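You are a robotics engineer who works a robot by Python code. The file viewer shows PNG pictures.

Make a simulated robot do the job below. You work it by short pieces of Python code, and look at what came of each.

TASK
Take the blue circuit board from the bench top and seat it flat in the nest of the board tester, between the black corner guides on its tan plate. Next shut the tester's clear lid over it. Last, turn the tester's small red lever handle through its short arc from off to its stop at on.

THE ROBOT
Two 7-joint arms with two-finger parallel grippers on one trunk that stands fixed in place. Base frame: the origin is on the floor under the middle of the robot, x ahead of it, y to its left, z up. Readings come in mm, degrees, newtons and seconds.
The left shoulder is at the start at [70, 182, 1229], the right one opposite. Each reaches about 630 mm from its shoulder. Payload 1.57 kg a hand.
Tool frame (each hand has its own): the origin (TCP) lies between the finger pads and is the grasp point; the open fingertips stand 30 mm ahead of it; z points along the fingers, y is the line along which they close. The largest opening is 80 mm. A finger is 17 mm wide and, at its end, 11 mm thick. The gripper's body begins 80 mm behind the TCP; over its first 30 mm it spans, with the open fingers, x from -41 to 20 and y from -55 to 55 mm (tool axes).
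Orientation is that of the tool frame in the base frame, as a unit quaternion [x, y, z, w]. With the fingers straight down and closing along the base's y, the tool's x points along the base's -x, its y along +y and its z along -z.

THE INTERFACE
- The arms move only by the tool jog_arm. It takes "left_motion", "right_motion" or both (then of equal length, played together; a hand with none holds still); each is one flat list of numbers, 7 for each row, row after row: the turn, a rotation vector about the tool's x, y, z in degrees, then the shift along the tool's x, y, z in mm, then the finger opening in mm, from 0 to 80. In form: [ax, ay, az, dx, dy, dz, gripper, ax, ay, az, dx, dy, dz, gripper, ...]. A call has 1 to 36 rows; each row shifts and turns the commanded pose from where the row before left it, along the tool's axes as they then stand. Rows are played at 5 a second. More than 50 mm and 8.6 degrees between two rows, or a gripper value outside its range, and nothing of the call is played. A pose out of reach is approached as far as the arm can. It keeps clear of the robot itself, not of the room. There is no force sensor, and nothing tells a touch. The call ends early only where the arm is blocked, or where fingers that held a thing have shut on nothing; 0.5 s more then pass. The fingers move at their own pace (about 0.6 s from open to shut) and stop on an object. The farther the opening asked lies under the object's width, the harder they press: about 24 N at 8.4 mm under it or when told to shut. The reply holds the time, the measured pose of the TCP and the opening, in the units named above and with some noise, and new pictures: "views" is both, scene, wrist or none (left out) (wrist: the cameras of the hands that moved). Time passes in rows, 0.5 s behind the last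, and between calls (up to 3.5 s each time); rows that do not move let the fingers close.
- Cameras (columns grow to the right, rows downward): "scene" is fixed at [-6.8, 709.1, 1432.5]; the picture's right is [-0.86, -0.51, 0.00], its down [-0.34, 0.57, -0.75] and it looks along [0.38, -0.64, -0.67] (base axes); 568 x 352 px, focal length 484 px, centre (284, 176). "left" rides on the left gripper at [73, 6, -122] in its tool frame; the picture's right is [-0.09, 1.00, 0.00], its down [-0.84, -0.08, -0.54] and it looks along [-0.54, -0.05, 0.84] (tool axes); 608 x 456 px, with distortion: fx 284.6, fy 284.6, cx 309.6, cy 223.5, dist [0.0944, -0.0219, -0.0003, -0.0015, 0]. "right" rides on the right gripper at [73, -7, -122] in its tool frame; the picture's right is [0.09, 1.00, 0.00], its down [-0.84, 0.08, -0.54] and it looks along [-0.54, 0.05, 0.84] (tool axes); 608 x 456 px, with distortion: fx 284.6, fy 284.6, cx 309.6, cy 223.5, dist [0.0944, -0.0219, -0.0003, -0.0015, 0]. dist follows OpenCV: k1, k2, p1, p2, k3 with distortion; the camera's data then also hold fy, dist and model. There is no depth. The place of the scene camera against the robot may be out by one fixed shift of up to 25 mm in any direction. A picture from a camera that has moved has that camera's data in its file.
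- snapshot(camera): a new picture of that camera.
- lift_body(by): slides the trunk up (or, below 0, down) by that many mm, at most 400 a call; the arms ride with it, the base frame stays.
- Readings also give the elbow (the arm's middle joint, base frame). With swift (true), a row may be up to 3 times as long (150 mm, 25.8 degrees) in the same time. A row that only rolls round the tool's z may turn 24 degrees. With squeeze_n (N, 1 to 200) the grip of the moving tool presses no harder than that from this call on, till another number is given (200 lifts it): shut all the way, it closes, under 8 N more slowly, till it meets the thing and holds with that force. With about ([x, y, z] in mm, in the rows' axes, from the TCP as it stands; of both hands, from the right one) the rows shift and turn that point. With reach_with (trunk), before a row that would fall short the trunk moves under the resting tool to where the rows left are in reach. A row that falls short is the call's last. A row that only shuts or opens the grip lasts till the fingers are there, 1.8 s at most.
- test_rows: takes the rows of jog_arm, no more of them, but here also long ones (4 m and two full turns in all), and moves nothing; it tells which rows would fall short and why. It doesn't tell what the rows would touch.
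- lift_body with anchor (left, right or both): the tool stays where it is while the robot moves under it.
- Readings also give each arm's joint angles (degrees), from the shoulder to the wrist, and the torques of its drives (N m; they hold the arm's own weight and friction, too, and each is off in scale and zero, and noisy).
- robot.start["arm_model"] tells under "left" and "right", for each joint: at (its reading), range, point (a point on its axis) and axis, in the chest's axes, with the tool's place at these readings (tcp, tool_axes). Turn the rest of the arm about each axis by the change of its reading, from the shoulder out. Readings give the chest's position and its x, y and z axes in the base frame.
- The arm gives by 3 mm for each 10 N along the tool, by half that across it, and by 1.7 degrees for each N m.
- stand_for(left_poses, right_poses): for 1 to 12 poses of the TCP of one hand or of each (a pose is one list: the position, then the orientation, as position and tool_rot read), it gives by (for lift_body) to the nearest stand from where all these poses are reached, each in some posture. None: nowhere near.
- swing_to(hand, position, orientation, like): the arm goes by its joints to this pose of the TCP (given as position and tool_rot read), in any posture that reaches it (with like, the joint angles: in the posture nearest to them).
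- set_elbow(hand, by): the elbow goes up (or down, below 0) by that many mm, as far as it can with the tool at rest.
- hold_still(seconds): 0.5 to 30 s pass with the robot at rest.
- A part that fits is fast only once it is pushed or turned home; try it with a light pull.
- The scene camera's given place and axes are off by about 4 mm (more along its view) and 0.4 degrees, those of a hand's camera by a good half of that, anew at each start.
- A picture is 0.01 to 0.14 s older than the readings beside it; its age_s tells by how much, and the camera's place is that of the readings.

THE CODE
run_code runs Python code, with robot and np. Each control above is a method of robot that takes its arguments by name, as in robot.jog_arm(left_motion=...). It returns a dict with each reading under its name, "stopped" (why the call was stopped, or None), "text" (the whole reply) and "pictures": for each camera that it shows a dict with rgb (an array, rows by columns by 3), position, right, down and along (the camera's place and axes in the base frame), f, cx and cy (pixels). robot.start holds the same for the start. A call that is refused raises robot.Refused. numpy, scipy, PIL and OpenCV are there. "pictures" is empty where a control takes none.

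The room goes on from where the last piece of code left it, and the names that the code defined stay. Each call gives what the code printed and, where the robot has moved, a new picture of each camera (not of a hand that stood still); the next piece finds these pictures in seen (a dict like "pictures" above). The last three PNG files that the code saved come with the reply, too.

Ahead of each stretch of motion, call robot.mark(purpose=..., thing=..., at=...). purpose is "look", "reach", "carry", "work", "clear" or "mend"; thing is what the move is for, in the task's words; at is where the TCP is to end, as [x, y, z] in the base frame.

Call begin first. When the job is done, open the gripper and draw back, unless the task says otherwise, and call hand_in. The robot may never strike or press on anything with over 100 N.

Request:
begin()

```text
The code runs in /workdir/runs/start0.
time_s: 0.0
left_position: [296.6, 312.4, 1124.5]
left_tool_rot: [0.0, 1.0, -0.001, -0.001]
left_gripper_width: 79.9
left_joint angles: [-7.8, 113.6, 19.6, 109.8, 115.6, -91.8, 26.0]
left_joint torques: [2.27, 3.53, 3.96, -0.88, 0.05, 0.01, 0.01]
left_elbow: [102.2, 379.4, 1320.2]
right_position: [274.5, 52.8, 1198.4]
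right_tool_rot: [0.0, 1.0, -0.001, 0.0]
right_gripper_width: 80.0
right_joint angles: [121.4, -4.9, -77.0, 77.3, -60.7, 104.9, -90.2]
right_joint torques: [3.57, 2.45, 4.02, -0.88, 0.01, -0.06, -0.11]
right_elbow: [253.2, -138.3, 1348.3]
trunk travel left (down, up): [-867.0, 73.0]
chest position: [2.5, 2.8, 1228.2]
chest axes: [[1.0, 0.0004, -0.002], [-0.0004, 1.0, -0.002], [0.002, 0.002, 1.0]]
at 0 s; pictures: scene, right, left
```

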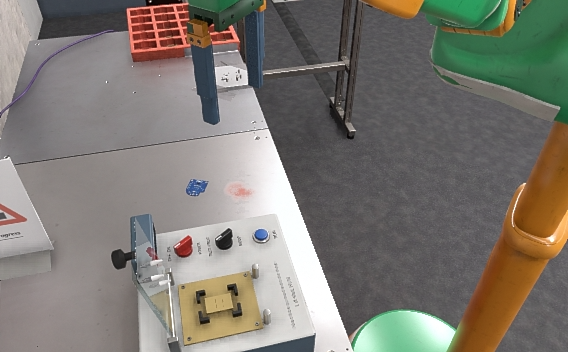

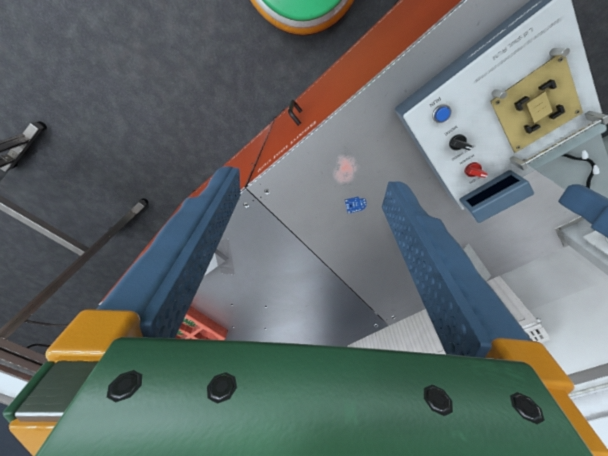

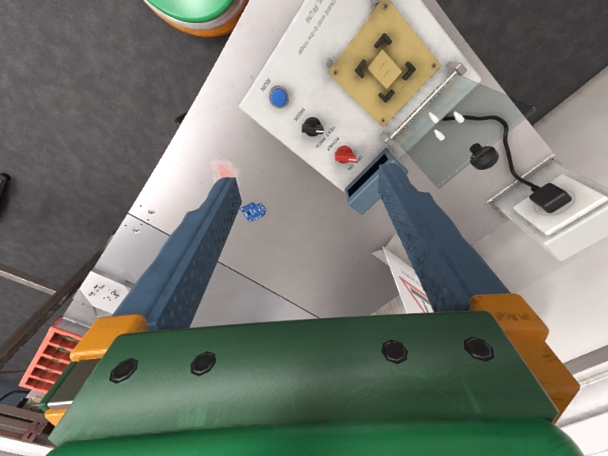

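```python
import numpy as np, cv2, json
from PIL import Image
from scipy.spatial.transform import Rotation as R
S=robot.start
print(S.keys())
for k,v in S['pictures'].items():
    print(k,{a:b for a,b in v.items() if a!='rgb'})
print(json.dumps(S['arm_model'],default=lambda x:np.round(x,3).tolist()))
def crop(p,box,s,name):
    im=Image.fromarray(p['rgb'] if isinstance(p,dict) else p).crop(box)
    im=im.resize((int(im.width*s),int(im.height*s)),Image.BICUBIC); im.save(name)
P0=S['pictures']
crop(P0['scene'],(90,160,330,352),5,'a.png')
crop(P0['left'],(220,0,540,240),4,'b.png')
crop(P0['right'],(320,20,608,240),4,'c.png')
```

```text
dict_keys(['stopped', 'text', 'time_s', 'left_position', 'left_tool_rot', 'left_gripper_width', 'left_joint angles', 'left_joint torques', 'left_elbow', 'right_position', 'right_tool_rot', 'right_gripper_width', 'right_joint angles', 'right_joint torques', 'right_elbow', 'trunk travel left (down, up)', 'chest position', 'chest axes', 'pictures', 'arm_model'])
scene {'position': array([  -6.8,  709.1, 1432.5]), 'right': array([-0.8586, -0.5126,  0.    ]), 'down': array([-0.3415,  0.572 , -0.7458]), 'along': array([ 0.3823, -0.6403, -0.6662]), 'f': 483.6, 'cx': 284.0, 'cy': 176.0, 'age_s': 0.115}
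right {'position': array([ 201.2,   46.8, 1321.3]), 'right': array([-0.0928,  0.9957,  0.0013]), 'down': array([0.837 , 0.0772, 0.5418]), 'along': array([ 0.5394,  0.0513, -0.8405]), 'f': 284.6, 'cx': 309.6, 'cy': 223.5, 'fy': 284.6, 'dist': array([ 0.0944, -0.0219, -0.0003, -0.0015,  0.    ]), 'model': 'radial', 'age_s': 0.134}
left {'position': array([ 223.4,  317.8, 1246. ]), 'right': array([ 0.0916,  0.9958, -0.0013]), 'down': array([ 0.8367, -0.0763,  0.5424]), 'along': array([ 0.54  , -0.0508, -0.8402]), 'f': 284.6, 'cx': 309.6, 'cy': 223.5, 'fy': 284.6, 'dist': array([ 0.0944, -0.0219, -0.0003, -0.0015,  0.    ]), 'model': 'radial', 'age_s': 0.138}
{"left": {"at": [-7.77, 113.64, 19.58, 109.84, 115.65, -91.79, 25.97], "range": [[-66.0, 170.0], [-23.0, 147.0], [-147.0, 147.0], [2.0, 144.0], [-164.0, 164.0], [-115.0, 115.0], [-172.0, 172.0]], "point": [[67.6, 127.3, 0.2], [67.6, 179.6, 0.3], [71.1, 239.5, 26.5], [101.1, 376.4, 91.5], [167.6, 366.5, 103.3], [290.8, 306.5, 107.8], [290.9, 306.7, 52.8]], "axis": [[0.0, -1.0, -0.002], [0.9911, 0.0003, -0.1333], [-0.0534, -0.9153, -0.3993], [0.2172, 0.3796, -0.8993], [-0.8986, 0.4375, -0.0323], [-0.4376, -0.8992, -0.0039], [-0.0027, -0.003, 1.0]], "slides": [false, false, false, false, false, false, false], "tcp": [291.4, 307.1, -102.2], "tool_axes": [[-1.0, -0.0003, -0.0027], [-0.0003, 1.0, 0.003], [0.0027, 0.003, -1.0]]}, "right": {"at": [121.45, -4.94, -76.97, 77.31, -60.65, 104.86, -90.18], "range": [[-66.0, 170.0], [-23.0, 147.0], [-147.0, 147.0], [2.0, 144.0], [-164.0, 164.0], [-115.0, 115.0], [-172.0, 172.0]], "point": [[67.6, -132.2, -0.3], [67.6, -184.5, -0.4], [123.2, -178.9, 33.7], [248.8, -144.2, 116.9], [268.3, -84.8, 144.4], [268.6, 47.5, 180.1], [268.7, 47.8, 125.1]], "axis": [[0.0, -1.0, -0.002], [0.5234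, 0.0017, -0.8521], [0.8489, 0.085, 0.5216], [-0.4934, -0.2263, 0.8398], [0.0016, 0.9653, 0.261], [-1.0, 0.0025, -0.0032], [0.0032, 0.0047, -1.0]], "slides": [false, false, false, false, false, false, false], "tcp": [269.2, 48.5, -29.9], "tool_axes": [[-1.0, -0.0007, -0.0032], [-0.0007, 1.0, 0.0047], [0.0032, 0.0047, -1.0]]}}
at 0 s; pictures: a.png, b.png, c.png
```

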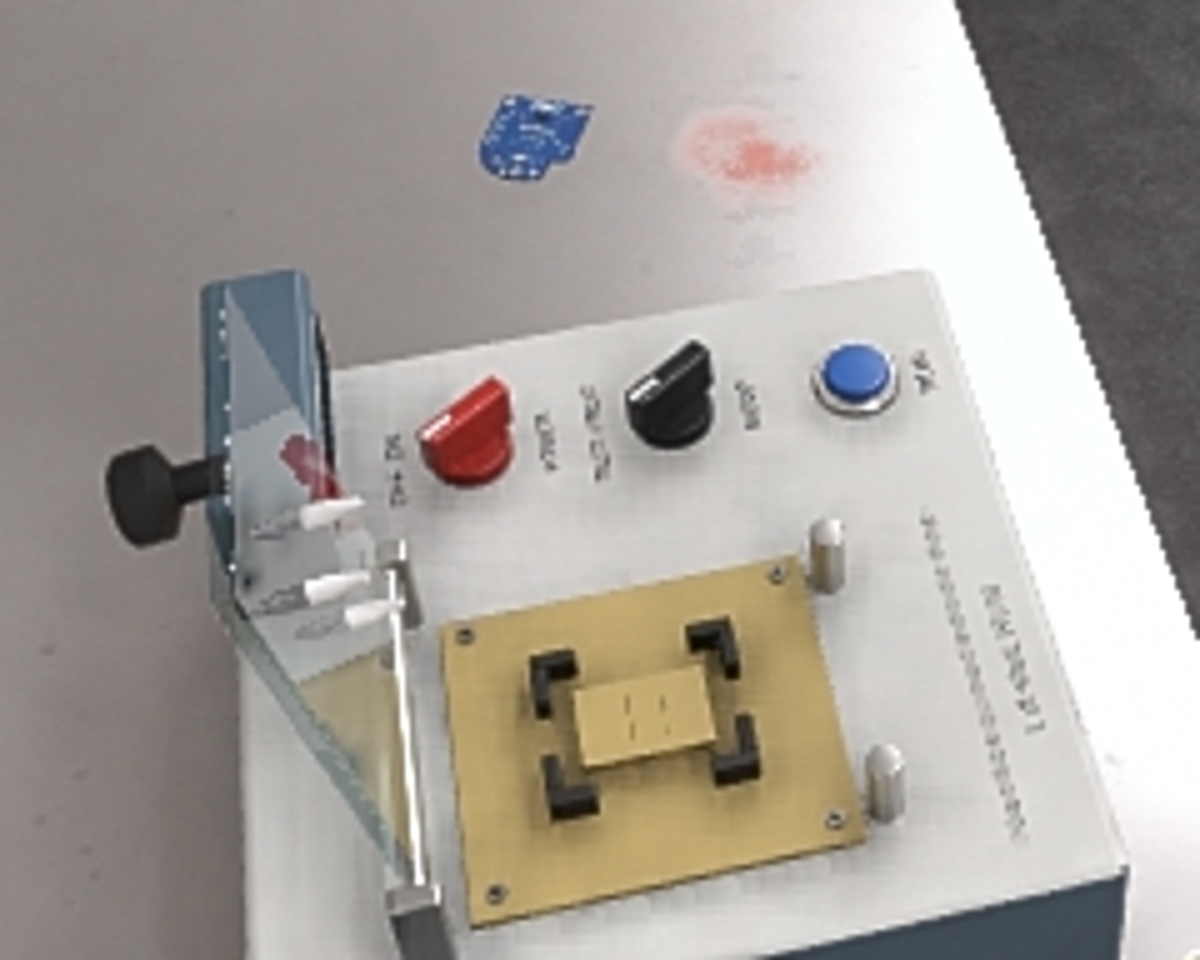

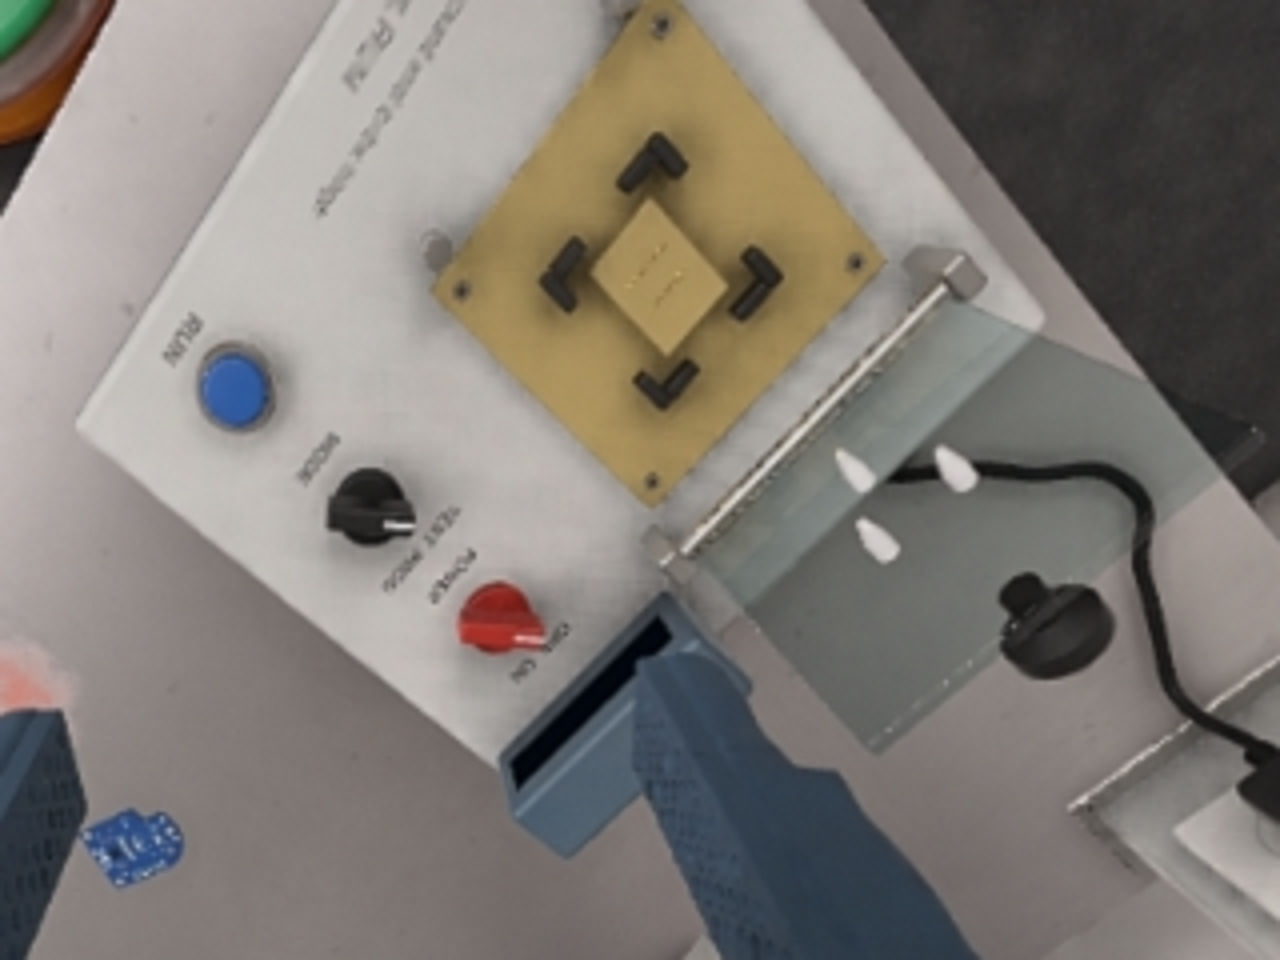

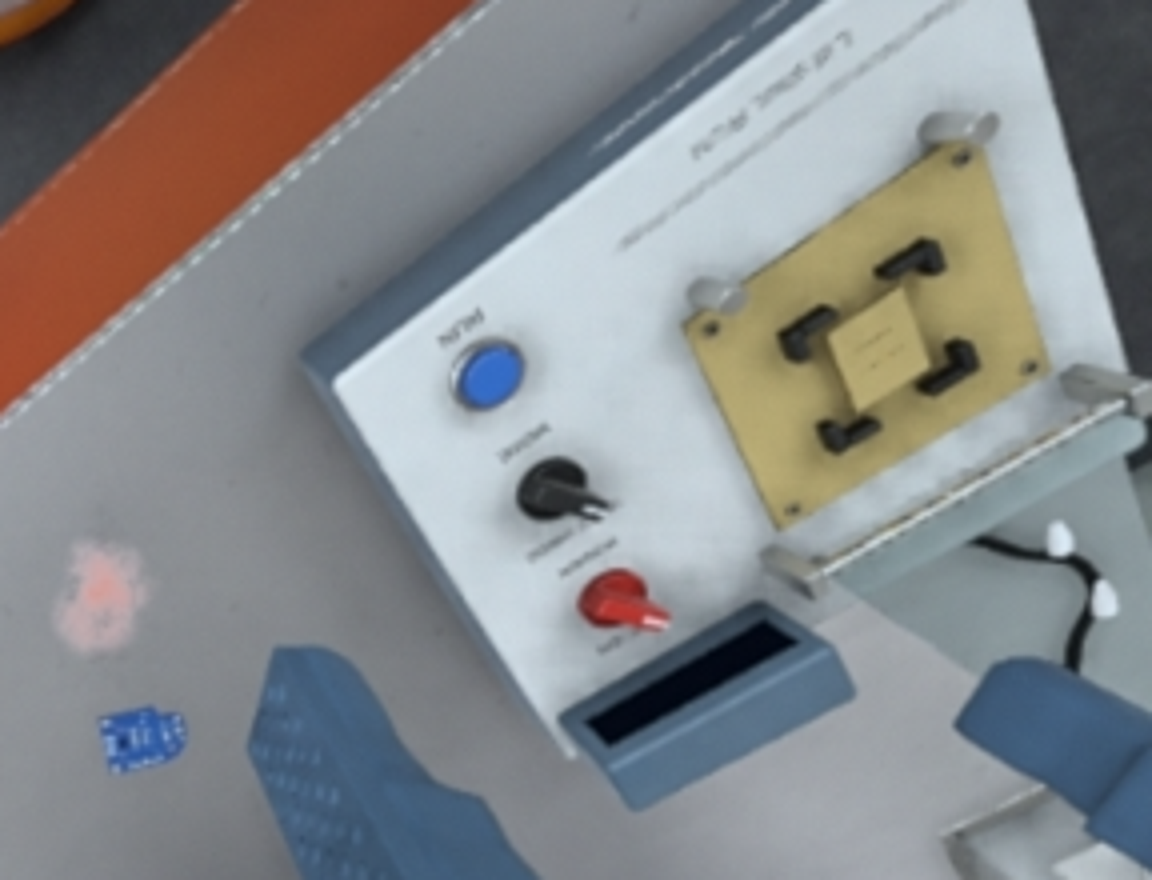

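```python
def ray(p,u,v):
    if 'dist' in p:
        K=np.array([[p['f'],0,p['cx']],[0,p['fy'],p['cy']],[0,0,1.]])
        x,y=cv2.undistortPointsIter(np.array([[[u,v]]],float),K,np.array(p['dist'],float),None,None,(3,100,1e-9))[0,0]
    else:
        x=(u-p['cx'])/p['f'];y=(v-p['cy'])/p['f']
    d=x*np.array(p['right'])+y*np.array(p['down'])+np.array(p['along'])
    return np.array(p['position'],float),d/np.linalg.norm(d)
def proj(p,X):
    X=np.atleast_2d(np.array(X,float))-np.array(p['position'])
    c=np.stack([X@np.array(p['right']),X@np.array(p['down']),X@np.array(p['along'])],1)
    if 'dist' in p:
        K=np.array([[p['f'],0,p['cx']],[0,p['fy'],p['cy']],[0,0,1.]])
        return cv2.projectPoints(c,np.zeros(3),np.zeros(3),K,np.array(p['dist'],float))[0][:,0]
    return np.stack([c[:,0]/c[:,2]*p['f']+p['cx'],c[:,1]/c[:,2]*p['f']+p['cy']],1)
def tri(obs):
    A=np.zeros((3,3));b=np.zeros(3)
    for p,u,v in obs:
        o,d=ray(p,u,v);M=np.eye(3)-np.outer(d,d);A+=M;b+=M@o
    X=np.linalg.solve(A,b)
    return X,[np.round(proj(p,X)[0]-[u,v],1).tolist() for p,u,v in obs]
def onz(p,u,v,z):
    o,d=ray(p,u,v);return o+d*(z-o[2])/d[2]
np.set_printoptions(precision=2,suppress=True,linewidth=150)
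sc=lambda x,y:(P0['scene'],90+x/5-.5,160+y/5-.5)
lf=lambda x,y:(P0['left'],220+x/4-.5,y/4-.5)
rt=lambda x,y:(P0['right'],320+x/4-.5,20+y/4-.5)
pts={'run':[sc(857,370),lf(235,390),rt(490,375)],
'screwA':[sc(778,573),lf(461,290),rt(711,328)],
'screwB':[sc(835,820),lf(660,25),rt(961,158)],
'screwC':[sc(496,893),lf(855,262),rt(1031,367)],
'screwD':[sc(465,636),lf(652,482),rt(793,510)],
'board':[sc(533,137),lf(133,847),rt(141,738)],
'redtip':[sc(424,438),lf(543,642),rt(667,624)],
'blacktip':[sc(631,398),lf(412,526),rt(608,513)],
'corner':[sc(930,270),lf(78,425),rt(335,382)],
'padA':[sc(702,662),lf(591,271),rt(828,335)],
'padB':[sc(717,738),lf(650,198),rt(902,288)],
'padC':[sc(584,767),lf(727,286),rt(931,365)],
'padD':[sc(574,689),lf(667,355),rt(855,411)],
}
for k,o in pts.items():
    print(k,*tri(o),'| LR',*tri(o[1:]))
print('knob',tri([sc(140,495),lf(1060,632)]))
print('lidcorner',tri([sc(228,288),lf(877,752)]))
print('hinge1',tri([sc(394,565),lf(685,552),rt(822,575)]))
print('hinge2',tri([sc(420,888),lf(945,287),rt(1125,403)]))
```

```text
run [290.58 270.92 830.75] [[4.4, 1.2], [1.4, 2.8], [0.3, 2.5]] | LR [287.16 269.52 829.73] [[-0.0, -0.1], [-0.0, 0.0]]
screwA [268.76 348.99 827.63] [[4.9, 0.7], [2.6, 2.6], [-0.8, 2.5]] | LR [264.83 345.51 832.4 ] [[-0.0, -0.3], [-0.1, 0.2]]
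screwB [209.38 409.13 825.57] [[4.8, 0.1], [3.7, 1.9], [-2.2, 2.8]] | LR [206.67 402.87 835.23] [[0.1, -1.1], [-0.5, 0.7]]
screwC [275.12 475.41 825.53] [[5.9, 0.7], [4.6, 2.6], [-2.5, 2.2]] | LR [269.62 463.57 841.25] [[0.0, -0.2], [-0.0, 0.1]]
screwD [335.28 415.29 826.27] [[5.7, 1.2], [3.5, 3.2], [-1.3, 1.8]] | LR [328.56 407.88 836.77] [[-0.0, 0.6], [0.2, -0.5]]
board [507.12 179.6  754.99] [[4.7, 2.3], [1.5, 3.1], [0.2, 1.7]] | LR [501.41 178.04 754.99] [[0.1, 0.7], [0.0, -0.6]]
redtip [382.52 374.25 845.24] [[5.5, 1.6], [3.0, 3.1], [-0.8, 1.8]] | LR [375.53 369.03 852.37] [[0.0, 0.6], [0.1, -0.5]]
blacktip [336.17 328.75 847.3 ] [[5.4, 1.3], [2.9, 3.3], [-0.5, 2.0]] | LR [330.69 325.01 852.45] [[0.0, 0.5], [0.1, -0.4]]
corner [298.6  213.48 822.11] [[3.8, 1.3], [0.9, 2.9], [0.7, 2.1]] | LR [295.76 212.41 819.09] [[0.0, 0.3], [0.1, -0.2]]
padA [267.47 389.84 832.88] [[5.1, 0.7], [3.0, 2.8], [-1.1, 2.3]] | LR [263.34 384.87 839.9 ] [[-0.0, -0.1], [-0.0, 0.0]]
padB [250.08 407.77 831.88] [[4.9, 0.3], [3.6, 2.3], [-1.8, 2.2]] | LR [246.35 401.22 841.91] [[0.0, -0.3], [-0.1, 0.2]]
padC [276.21 434.22 830.83] [[5.6, 0.7], [4.0, 2.4], [-2.1, 2.4]] | LR [271.13 425.65 843.01] [[0.0, -0.4], [-0.1, 0.2]]
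padD [294.14 415.8  831.19] [[5.4, 1.0], [3.1, 2.9], [-1.2, 2.2]] | LR [289.12 409.66 839.45] [[-0.0, 0.1], [0.1, -0.1]]
knob (array([353.56, 489.79, 958.2 ]), [[6.2, 3.1], [2.8, 7.5]])
lidcorner (array([370.34, 439.41, 978.31]), [[4.0, 2.4], [1.9, 5.3]])
hinge1 (array([353.01, 420.64, 853.5 ]), [[5.7, 1.8], [2.8, 3.8], [-0.7, 1.6]])
hinge2 (array([281.59, 494.2 , 850.57]), [[5.9, 0.7], [5.3, 2.4], [-3.2, 2.1]])
at 0 s; pictures: none, as the robot has not moved
```

```python
from scipy.optimize import least_squares
def adj(p,dx,dr):
    q=dict(p);Q=R.from_rotvec(np.radians(dr))
    q['position']=np.array(p['position'])+dx
    for k in('right','down','along'):q[k]=Q.apply(np.array(p[k]))
    return q
names=list(pts)
cams=['scene','left','right']
def res(x):
    C=[adj(P0[c],x[6*i:6*i+3],x[6*i+3:6*i+6]) for i,c in enumerate(cams)]
    X=x[18:].reshape(-1,3);r=[]
    for n,Xi in zip(names,X):
        for c,(p,u,v) in zip(C,pts[n]): r+=list((proj(c,Xi)[0]-[u,v])/0.4)
    r+=list(x[0:3]/14)+list(x[3:6]/.3)+list(x[6:9]/1.6)+list(x[9:12]/.2)+list(x[12:15]/1.6)+list(x[15:18]/.2)
    z=[X[names.index('screw'+k)][2] for k in 'ABCD'];r+=list((np.array(z)-np.mean(z))/.1)
    z=[X[names.index('pad'+k)][2] for k in 'ABCD'];r+=list((np.array(z)-np.mean(z))/.1)
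    return np.array(r)
x0=np.r_[np.zeros(18),np.concatenate([tri(pts[n])[0] for n in names])]
s=least_squares(res,x0)
print(s.x[:18].reshape(3,6),np.std(s.fun))
cov=np.linalg.inv(s.jac.T@s.jac);sd=np.sqrt(np.diag(cov))
for n,X,e in zip(names,s.x[18:].reshape(-1,3),sd[18:].reshape(-1,3)):print(n,X,e)
ADJ0=s.x[:18].reshape(3,6)
C0={c:adj(P0[c],ADJ0[i,:3],ADJ0[i,3:]) for i,c in enumerate(cams)}
def avg(cam,n=6):
    ps=[robot.snapshot(camera=cam) for _ in range(n)]
    pp=[r['pictures'][cam] for r in ps]
    q=dict(pp[0]);q['rgb']=np.mean([p['rgb'].astype(float) for p in pp],0).round().astype(np.uint8)
    for k in('position','right','down','along'):q[k]=np.mean([p[k] for p in pp],0)
    return q
A0={c:avg(c) for c in cams}
r=robot.snapshot(camera='left');print(r['text'])
crop(A0['scene'],(177,170,217,205),20,'a.png')
crop(A0['left'],(233,192,273,232),20,'b.png')
crop(A0['left'],(340,22,430,112),10,'c.png')
```

```text
[[ -3.72  -8.24 -14.88   0.19   0.18  -0.09]
 [ -0.25   0.91   2.3    0.1   -0.02   0.05]
 [  0.29  -0.8   -2.11  -0.41   0.01  -0.05]] 0.5097319787536964
run [289.3  269.23 817.85] [1.8  1.78 4.76]
screwA [266.78 348.39 816.6 ] [1.74 2.21 4.85]
screwB [206.55 409.04 816.59] [1.68 2.66 4.85]
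screwC [272.74 475.33 816.62] [1.84 3.24 4.85]
screwD [333.64 414.76 816.61] [2.12 2.73 4.85]
board [509.2  175.68 740.95] [3.62 1.88 5.83]
redtip [381.51 373.29 835.38] [2.4  2.41 4.68]
blacktip [335.11 327.64 836.06] [2.05 2.08 4.62]
corner [297.75 210.62 807.94] [1.85 1.64 4.86]
padA [265.37 389.68 822.  ] [1.75 2.51 4.79]
padB [247.69 407.65 821.99] [1.71 2.65 4.79]
padC [273.93 433.99 821.98] [1.81 2.87 4.79]
padD [292.08 415.45 821.98] [1.87 2.72 4.79]
taken
at 0 s; pictures: a.png, b.png, c.png
```

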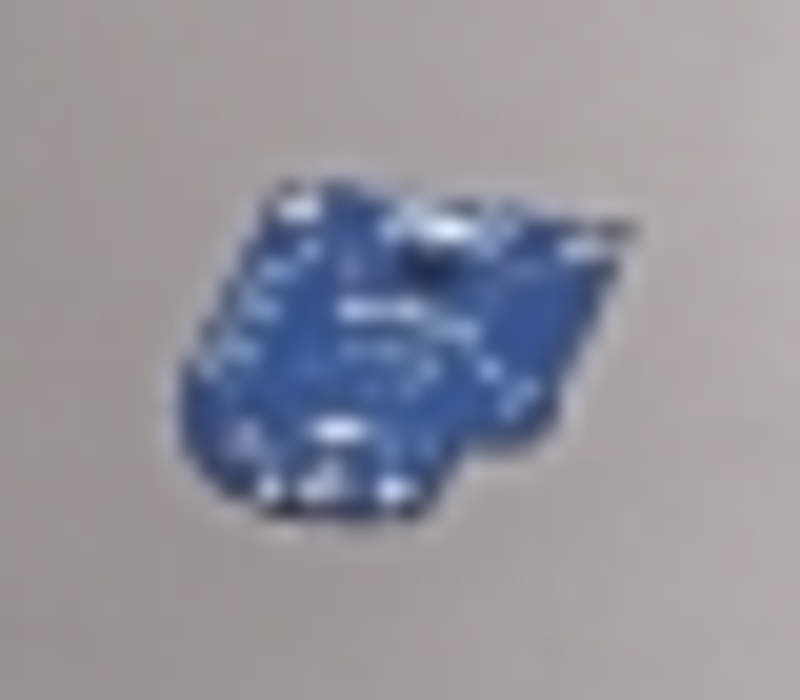

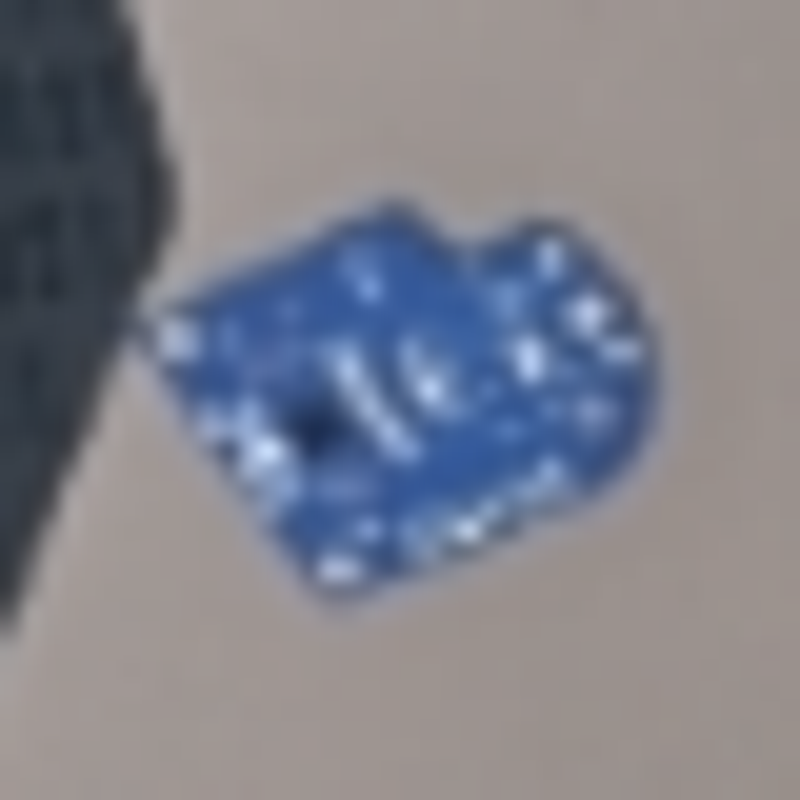

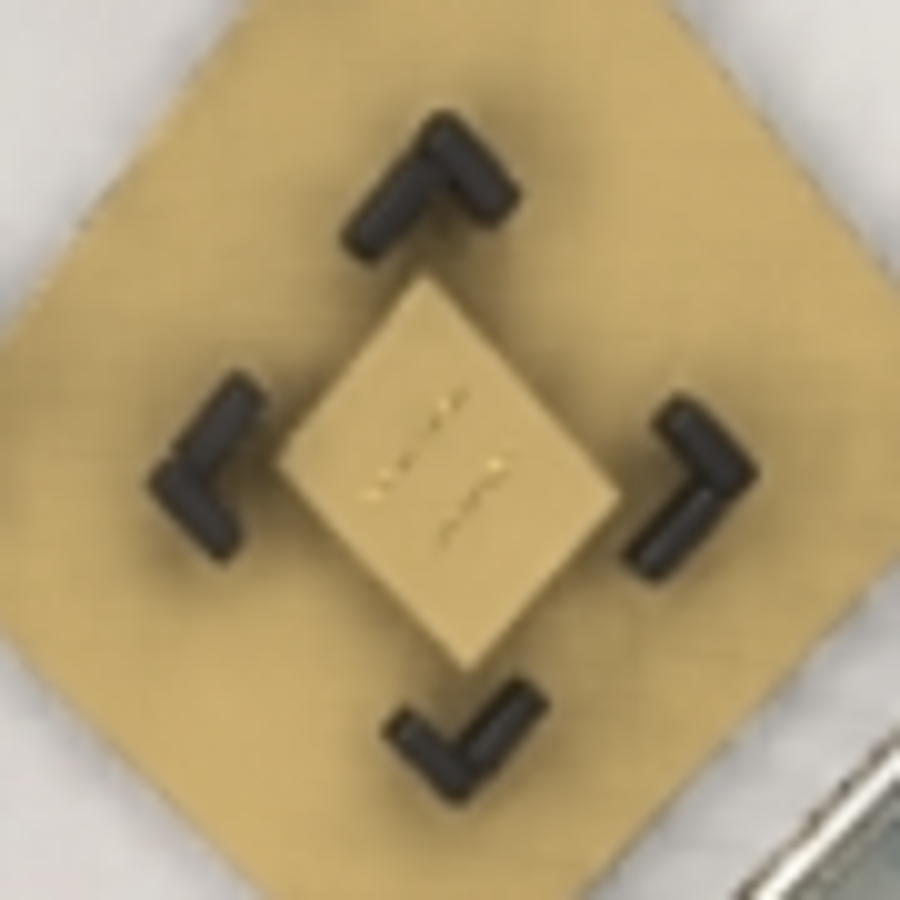

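```python
def ortho(p,c,ang,half,s,grid=10,name=None):
    # image up = direction ang (deg), image right = ang-90
    a=np.radians(ang);U=np.array([np.cos(a),np.sin(a),0]);Rr=np.array([np.sin(a),-np.cos(a),0])
    return plane(p,c,Rr,U,half,s,grid,name)
def plane(p,c,Rr,U,half,s,grid=10,name=None):
    n=int(2*half*s);t=(np.arange(n)+.5)/s-half
    gx,gy=np.meshgrid(t,-t)
    X=np.array(c)+gx.reshape(-1,1)*Rr+gy.reshape(-1,1)*U
    uv=proj(p,X).reshape(n,n,2).astype(np.float32)
    im=cv2.remap(p['rgb'],uv[...,0],uv[...,1],cv2.INTER_CUBIC)
    if grid:
        ov=im.copy()
        for g in np.arange(-(half//grid)*grid,half+.1,grid):
            k=int(round((g+half)*s));col=(255,0,0) if abs(g)<1e-6 else (0,255,0)
            cv2.line(ov,(k,0),(k,n),col,1);cv2.line(ov,(0,k),(n,k),col,1)
        im=cv2.addWeighted(ov,.35,im,.65,0)
        for g in np.arange(-(half//grid)*grid,half+.1,grid):
            k=int(round((g+half)*s))
            cv2.putText(im,'%d'%g,(k+2,12),0,.4,(255,0,255),1);cv2.putText(im,'%d'%-g,(2,k-2),0,.4,(255,0,255),1)
    if name:Image.fromarray(im).save(name)
    return im
def save(ims,name):Image.fromarray(np.hstack(ims)).save(name)
B0={c:adj(A0[c],ADJ0[i,:3],ADJ0[i,3:]) for i,c in enumerate(cams)}
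save([ortho(B0[c],[269.8,411.8,822],44.8,40,7) for c in cams],'a.png')
save([ortho(B0[c],[509.2,175.7,741],0,40,7) for c in cams],'b.png')
save([ortho(B0[c],[330,350,808],44.8,200,1.5,50) for c in cams],'c.png')
```

```text
at 0 s; pictures: a.png, b.png, c.png
```

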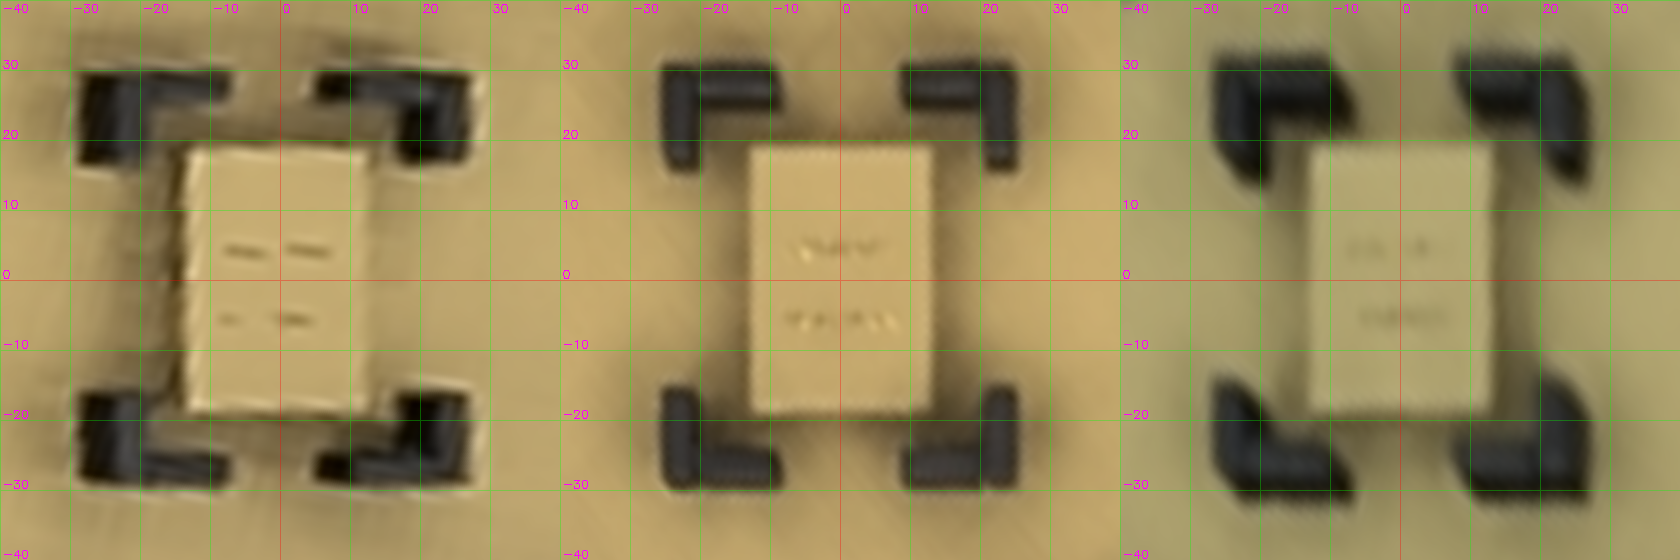

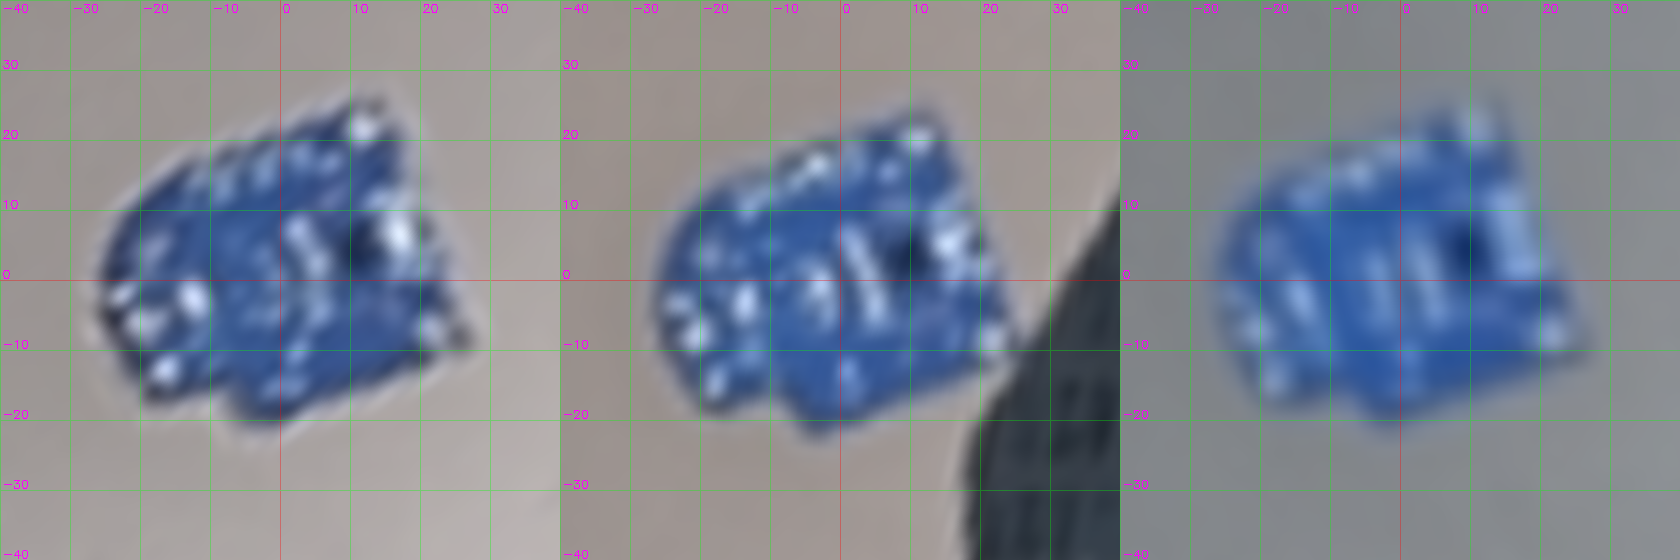

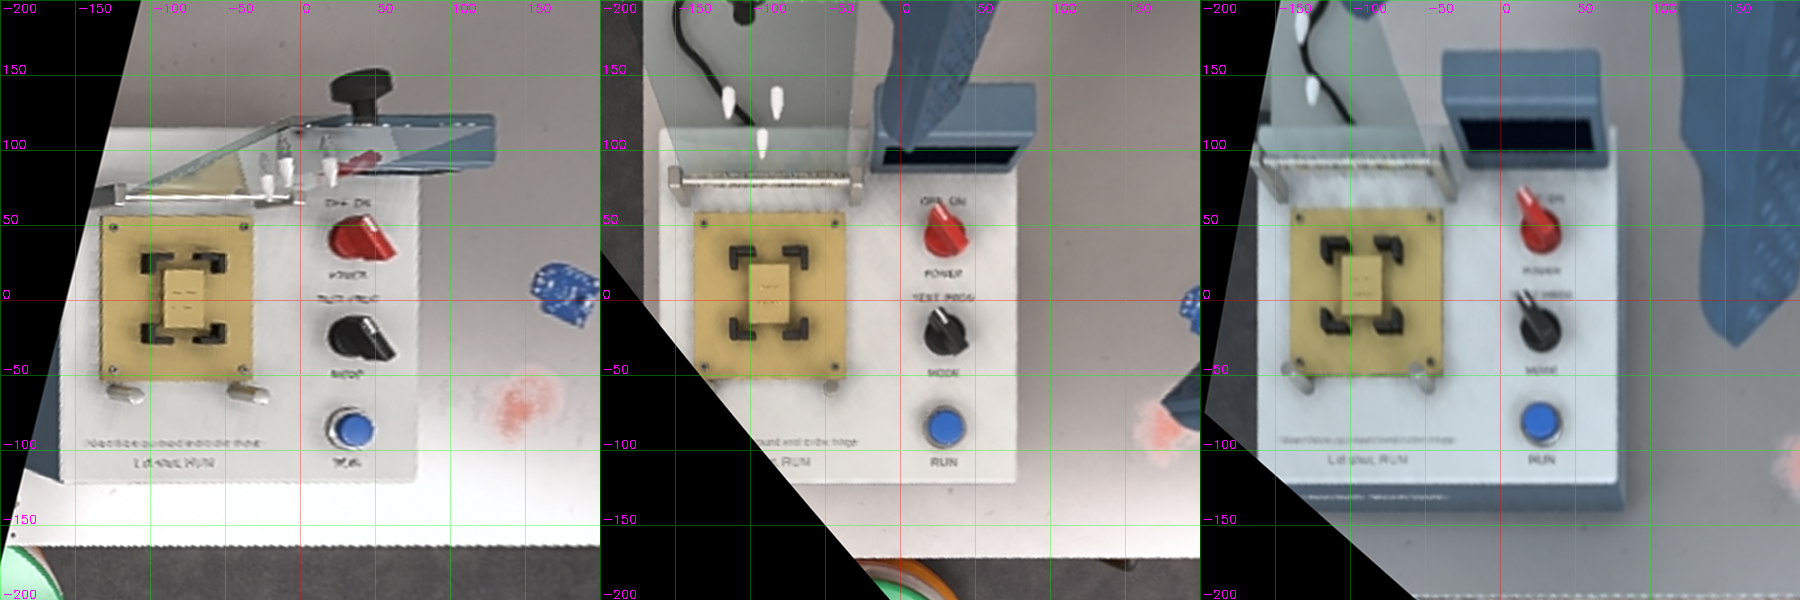

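```python
a=np.radians(44.8);TB=np.array([np.cos(a),np.sin(a),0]);TR=np.array([np.sin(a),-np.cos(a),0]);Z=np.array([0,0,1.])
c=np.array([330,350,808])-83*TR-105*TB
ims=[ortho(B0[k],c,44.8,80,8,0)[440:900] for k in cams]
Image.fromarray(np.vstack(ims)).save('a.png')
crop(A0['scene'],(0,0,568,352),2.5,'b.png')
crop(A0['left'],(0,0,608,456),2.5,'c.png')
```

```text
at 0 s; pictures: a.png, b.png, c.png
```

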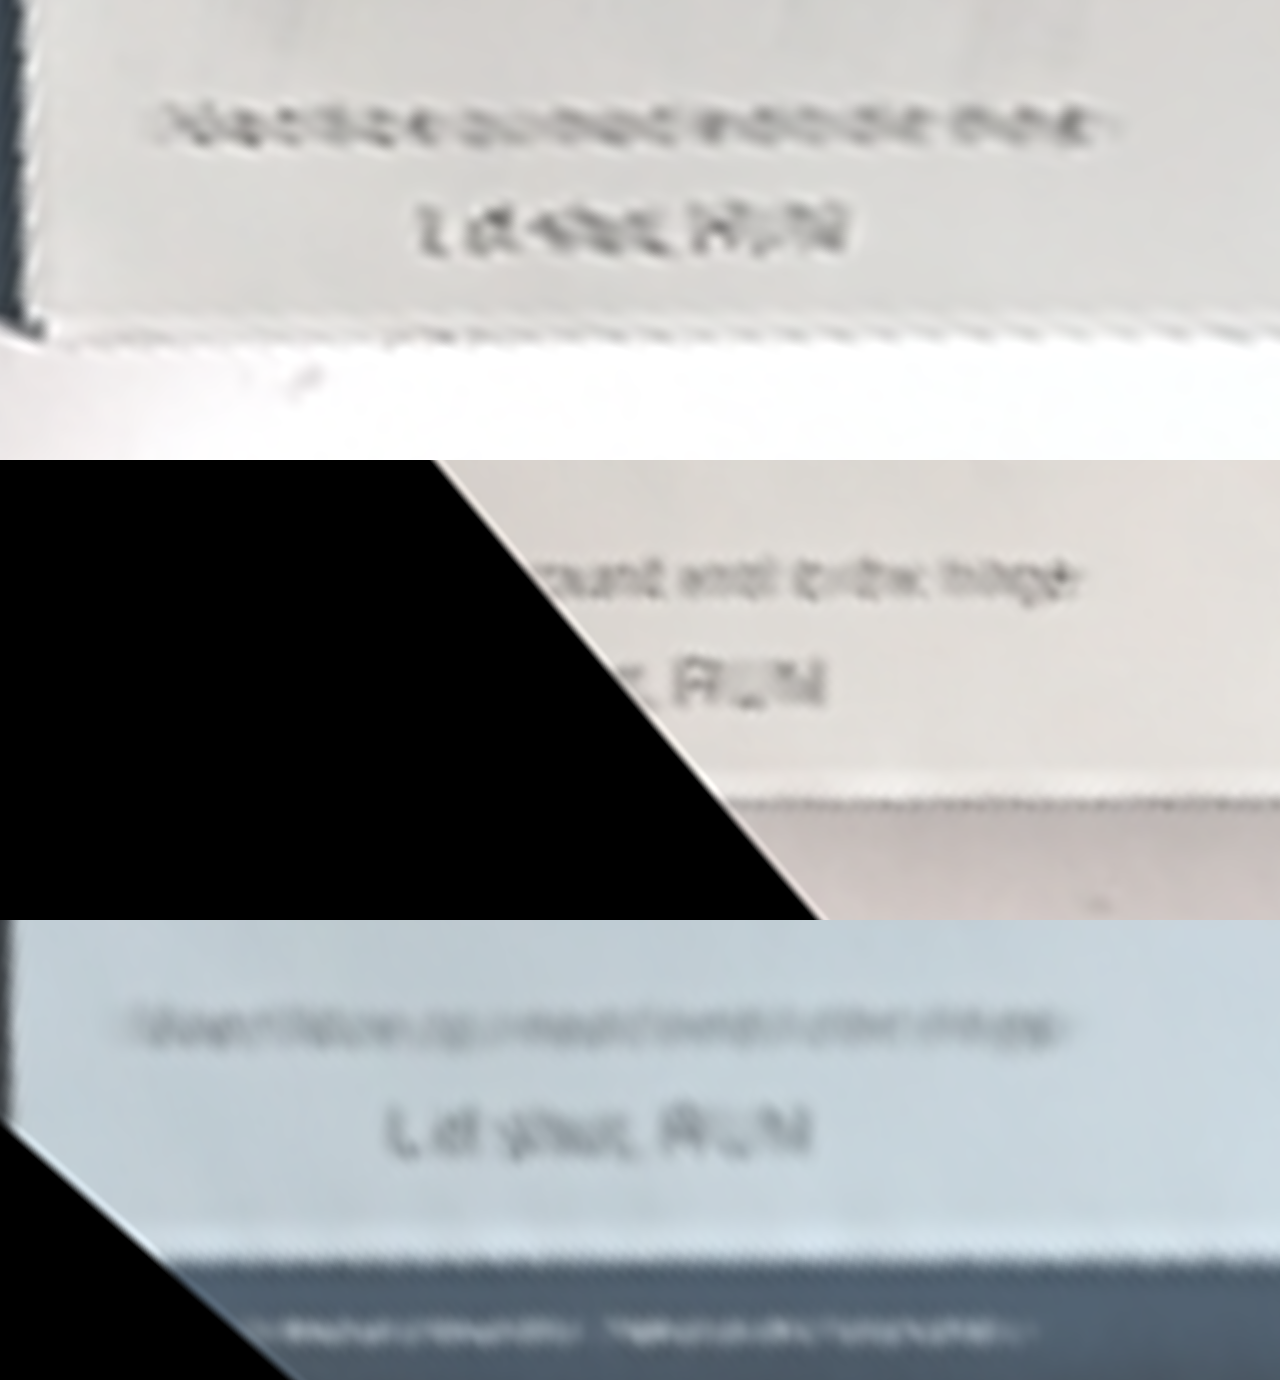

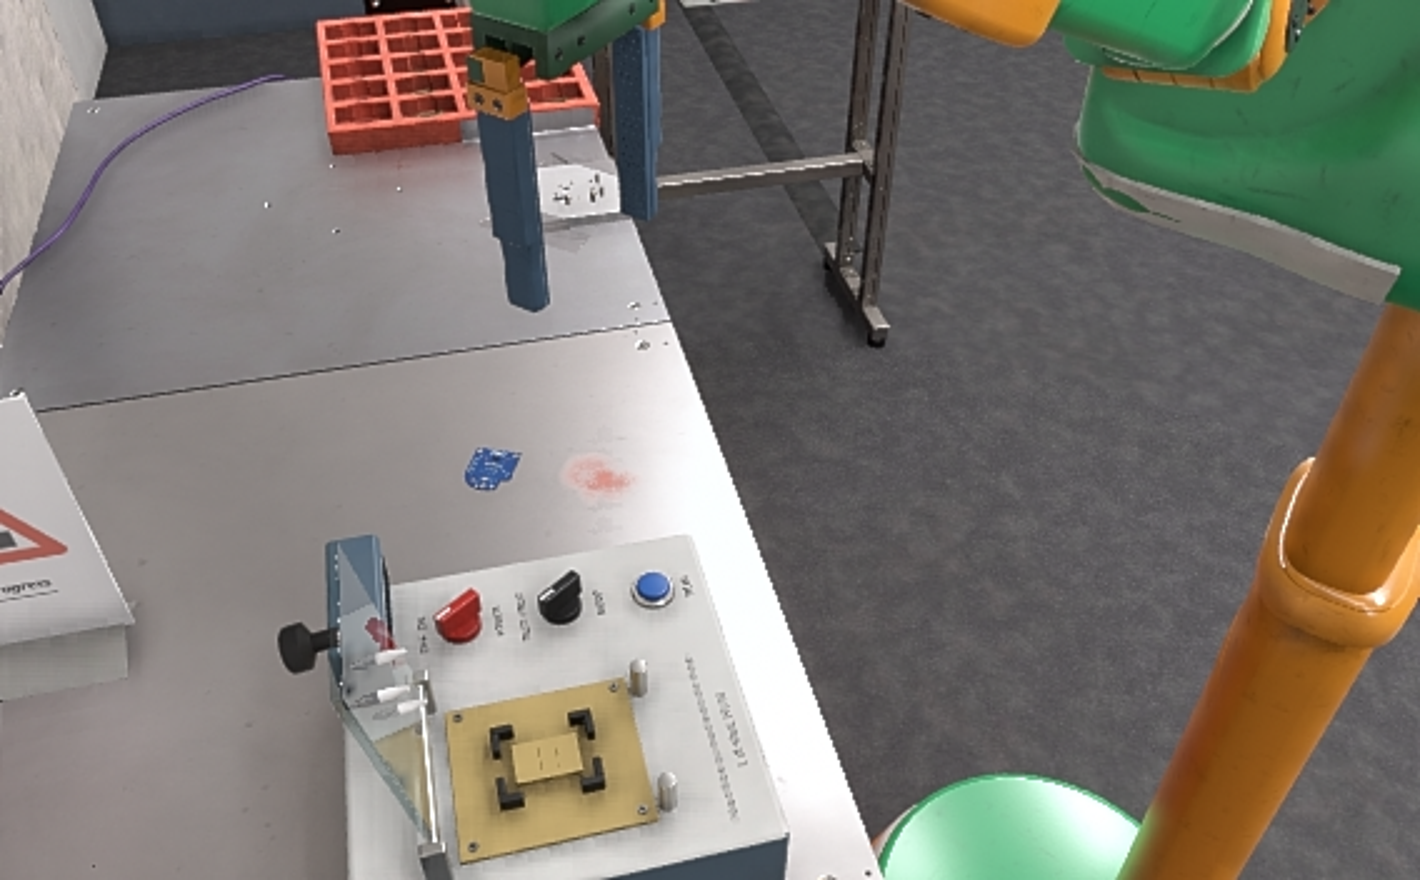

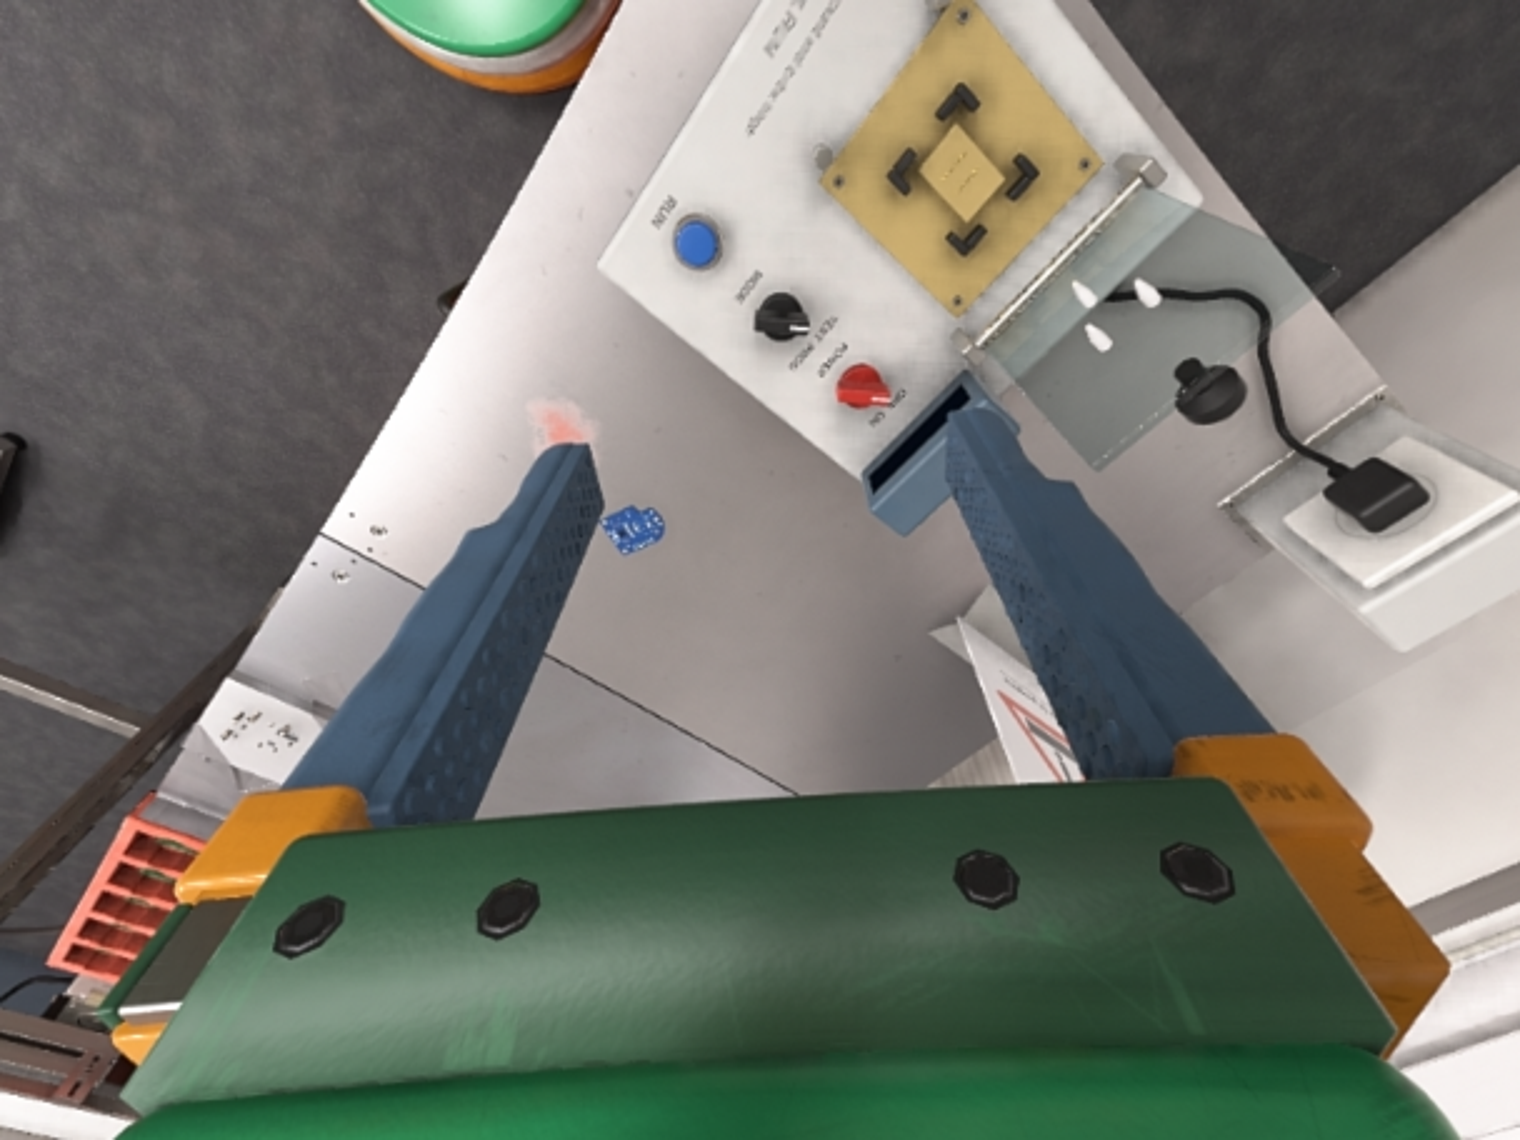

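```python
def Rt(psi,tilt=0,tdir=0):
    # psi: heading of -tool x ; fingers lean by tilt so that tips point toward heading tdir
    R0=R.from_euler('z',psi,degrees=True)*R.from_quat([0,1,0,0])
    t=np.radians(tdir);ax=np.array([np.sin(t),-np.cos(t),0])
    return R.from_rotvec(ax*np.radians(tilt))*R0
print(Rt(0,10,0).apply([0,0,1]))
def pose(tip,Q):return list(np.array(tip)-Q.apply([0,0,30]))+list(Q.as_quat())
for x in (509,500,495,490,485,480,470,460):
    r=robot.stand_for(left_poses=[pose([x,176,741],Rt(109))]);print(x,r['text'])
for t in (2,4,6,8,10,15):
    r=robot.stand_for(left_poses=[pose([509,176,741],Rt(109,t,0))]);print('side',t,r['text'])
    r=robot.stand_for(left_poses=[pose([509,176,741],Rt(19,t,19))]);print('ends',t,r['text'])
for t in (10,15,20,25,30,40):
    r=robot.stand_for(left_poses=[pose([509,176,741],Rt(109,t,-71))]);print('side pitch',t,r['text'])
```

```text
[ 0.17  0.   -0.98]
509 by: None
500 by: None
495 by: None
490 by: None
485 by: None
480 by: None
470 by: None
460 by: -200.0
side 2 by: None
ends 2 by: None
side 4 by: None
ends 4 by: None
side 6 by: None
ends 6 by: None
side 8 by: None
ends 8 by: None
side 10 by: -200.0
ends 10 by: None
side 15 by: -200.0
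ends 15 by: -200.0
side pitch 10 by: None
side pitch 15 by: None
side pitch 20 by: None
side pitch 25 by: None
side pitch 30 by: None
side pitch 40 by: None
at 0 s; pictures: scene
```

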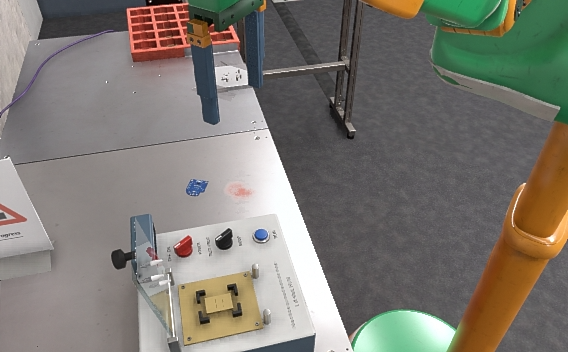

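```python
AM=S['arm_model']
def fk(q,hand='left',chest=None,allp=False):
    m=AM[hand];Rm=np.eye(3);t=np.zeros(3);ps=[]
    for i in range(7):
        p=np.array(m['point'][i]);ax=np.array(m['axis'][i]);ax=ax/np.linalg.norm(ax)
        ps.append(Rm@p+t)
        Ri=R.from_rotvec(ax*np.radians(q[i]-m['at'][i])).as_matrix()
        t=t+Rm@(p-Ri@p);Rm=Rm@Ri
    tcp=Rm@np.array(m['tcp'])+t;T=Rm@np.array(m['tool_axes']).T
    if chest is not None:
        tcp=tcp+chest;ps=[p+chest for p in ps]
    return (tcp,T,ps) if allp else (tcp,T)
for e in (2,5,10,15,20,25,30,40,50,60):
    q=list(AM['left']['at']);q[3]=e
    t,T,ps=fk(q,allp=True);print(e,np.linalg.norm(ps[5]-ps[1]))
def rows_from(p0,Q0,poses):
    rows=[];p=np.array(p0,float);Q=Q0
    for (p1,Q1,g) in poses:
        rows+=list(np.degrees((Q.inv()*Q1).as_rotvec()))+list(Q.inv().apply(np.array(p1)-p))+[g]
        p=np.array(p1,float);Q=Q1
    return [float(x) for x in rows]
p0=np.array(S['left_position']);Q0=R.from_quat(S['left_tool_rot'])
for x in (509,500,490,480,470):
    r=robot.test_rows(left_motion=rows_from(p0,Q0,[([x,176,771],Rt(109),80)]));print(x,r['text'])
```

```text
2 420.6303101542967
5 421.4679759489088
10 422.22300102205037
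15 422.1755518038534
20 421.3257190390557
25 419.67512803125555
30 417.22693570944267
40 409.9579960896248
50 399.57450386810604
60 386.15592425142574
509 left hand would fall short: row 1 (row 1: joint 1, 2 at its end (1 is at the shoulder); short by 217.0 mm and 54.0 degrees; no clear posture reaches the last pose from here; with reach_with the robot looks for a place from which the rows are in reach)
500 left hand would fall short: row 1 (row 1: joint 1, 2 at its end (1 is at the shoulder); short by 211.0 mm and 53.0 degrees; no clear posture reaches the last pose from here; with reach_with the robot looks for a place from which the rows are in reach)
490 left hand would fall short: row 1 (row 1: joint 1, 2 at its end (1 is at the shoulder); short by 206.0 mm and 52.0 degrees; the last pose is in reach with the trunk moved by -200.0 mm; with reach_with the robot looks for a place from which the rows are in reach)
480 left hand would fall short: row 1 (row 1: joint 1, 2 at its end (1 is at the shoulder); short by 200.0 mm and 51.0 degrees; the last pose is in reach with the trunk moved by -150.0 mm; with reach_with the robot looks for a place from which the rows are in reach)
470 left hand would fall short: row 1 (row 1: joint 1, 2 at its end (1 is at the shoulder); short by 194.0 mm and 50.0 degrees; the last pose is in reach with the trunk moved by -150.0 mm; with reach_with the robot looks for a place from which the rows are in reach)
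at 0 s; pictures: scene
```

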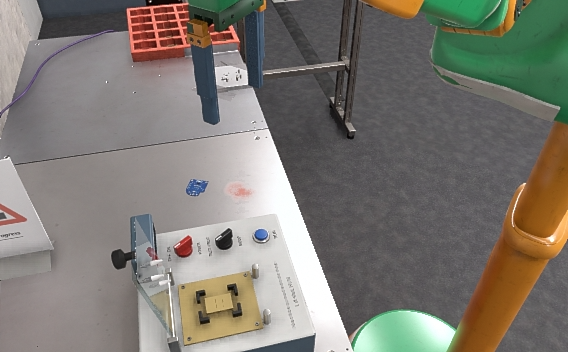

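```python
def toolcam(p,pos,Q):
    q=dict(p);q['position']=Q.inv().apply(np.array(p['position'])-pos)
    for k in('right','down','along'):q[k]=Q.inv().apply(np.array(p[k]))
    return q
tc=toolcam(A0['left'],p0,Q0);print({k:tc[k] for k in('position','right','down','along')})
X_,Y_,Z_=np.eye(3)
save([plane(tc,[0,y,10],X_,-Z_,35,10,5) for y in(-40,40)],'a.png')
crop(A0['scene'],(180,30,280,135),9,'b.png')
crop(A0['right'],(545,170,608,245),12,'c.png')
```

```text
{'position': array([  73.44,    5.16, -121.36]), 'right': array([-0.09,  1.  , -0.  ]), 'down': array([-0.84, -0.08, -0.54]), 'along': array([-0.54, -0.05,  0.84])}
at 0 s; pictures: a.png, b.png, c.png
```

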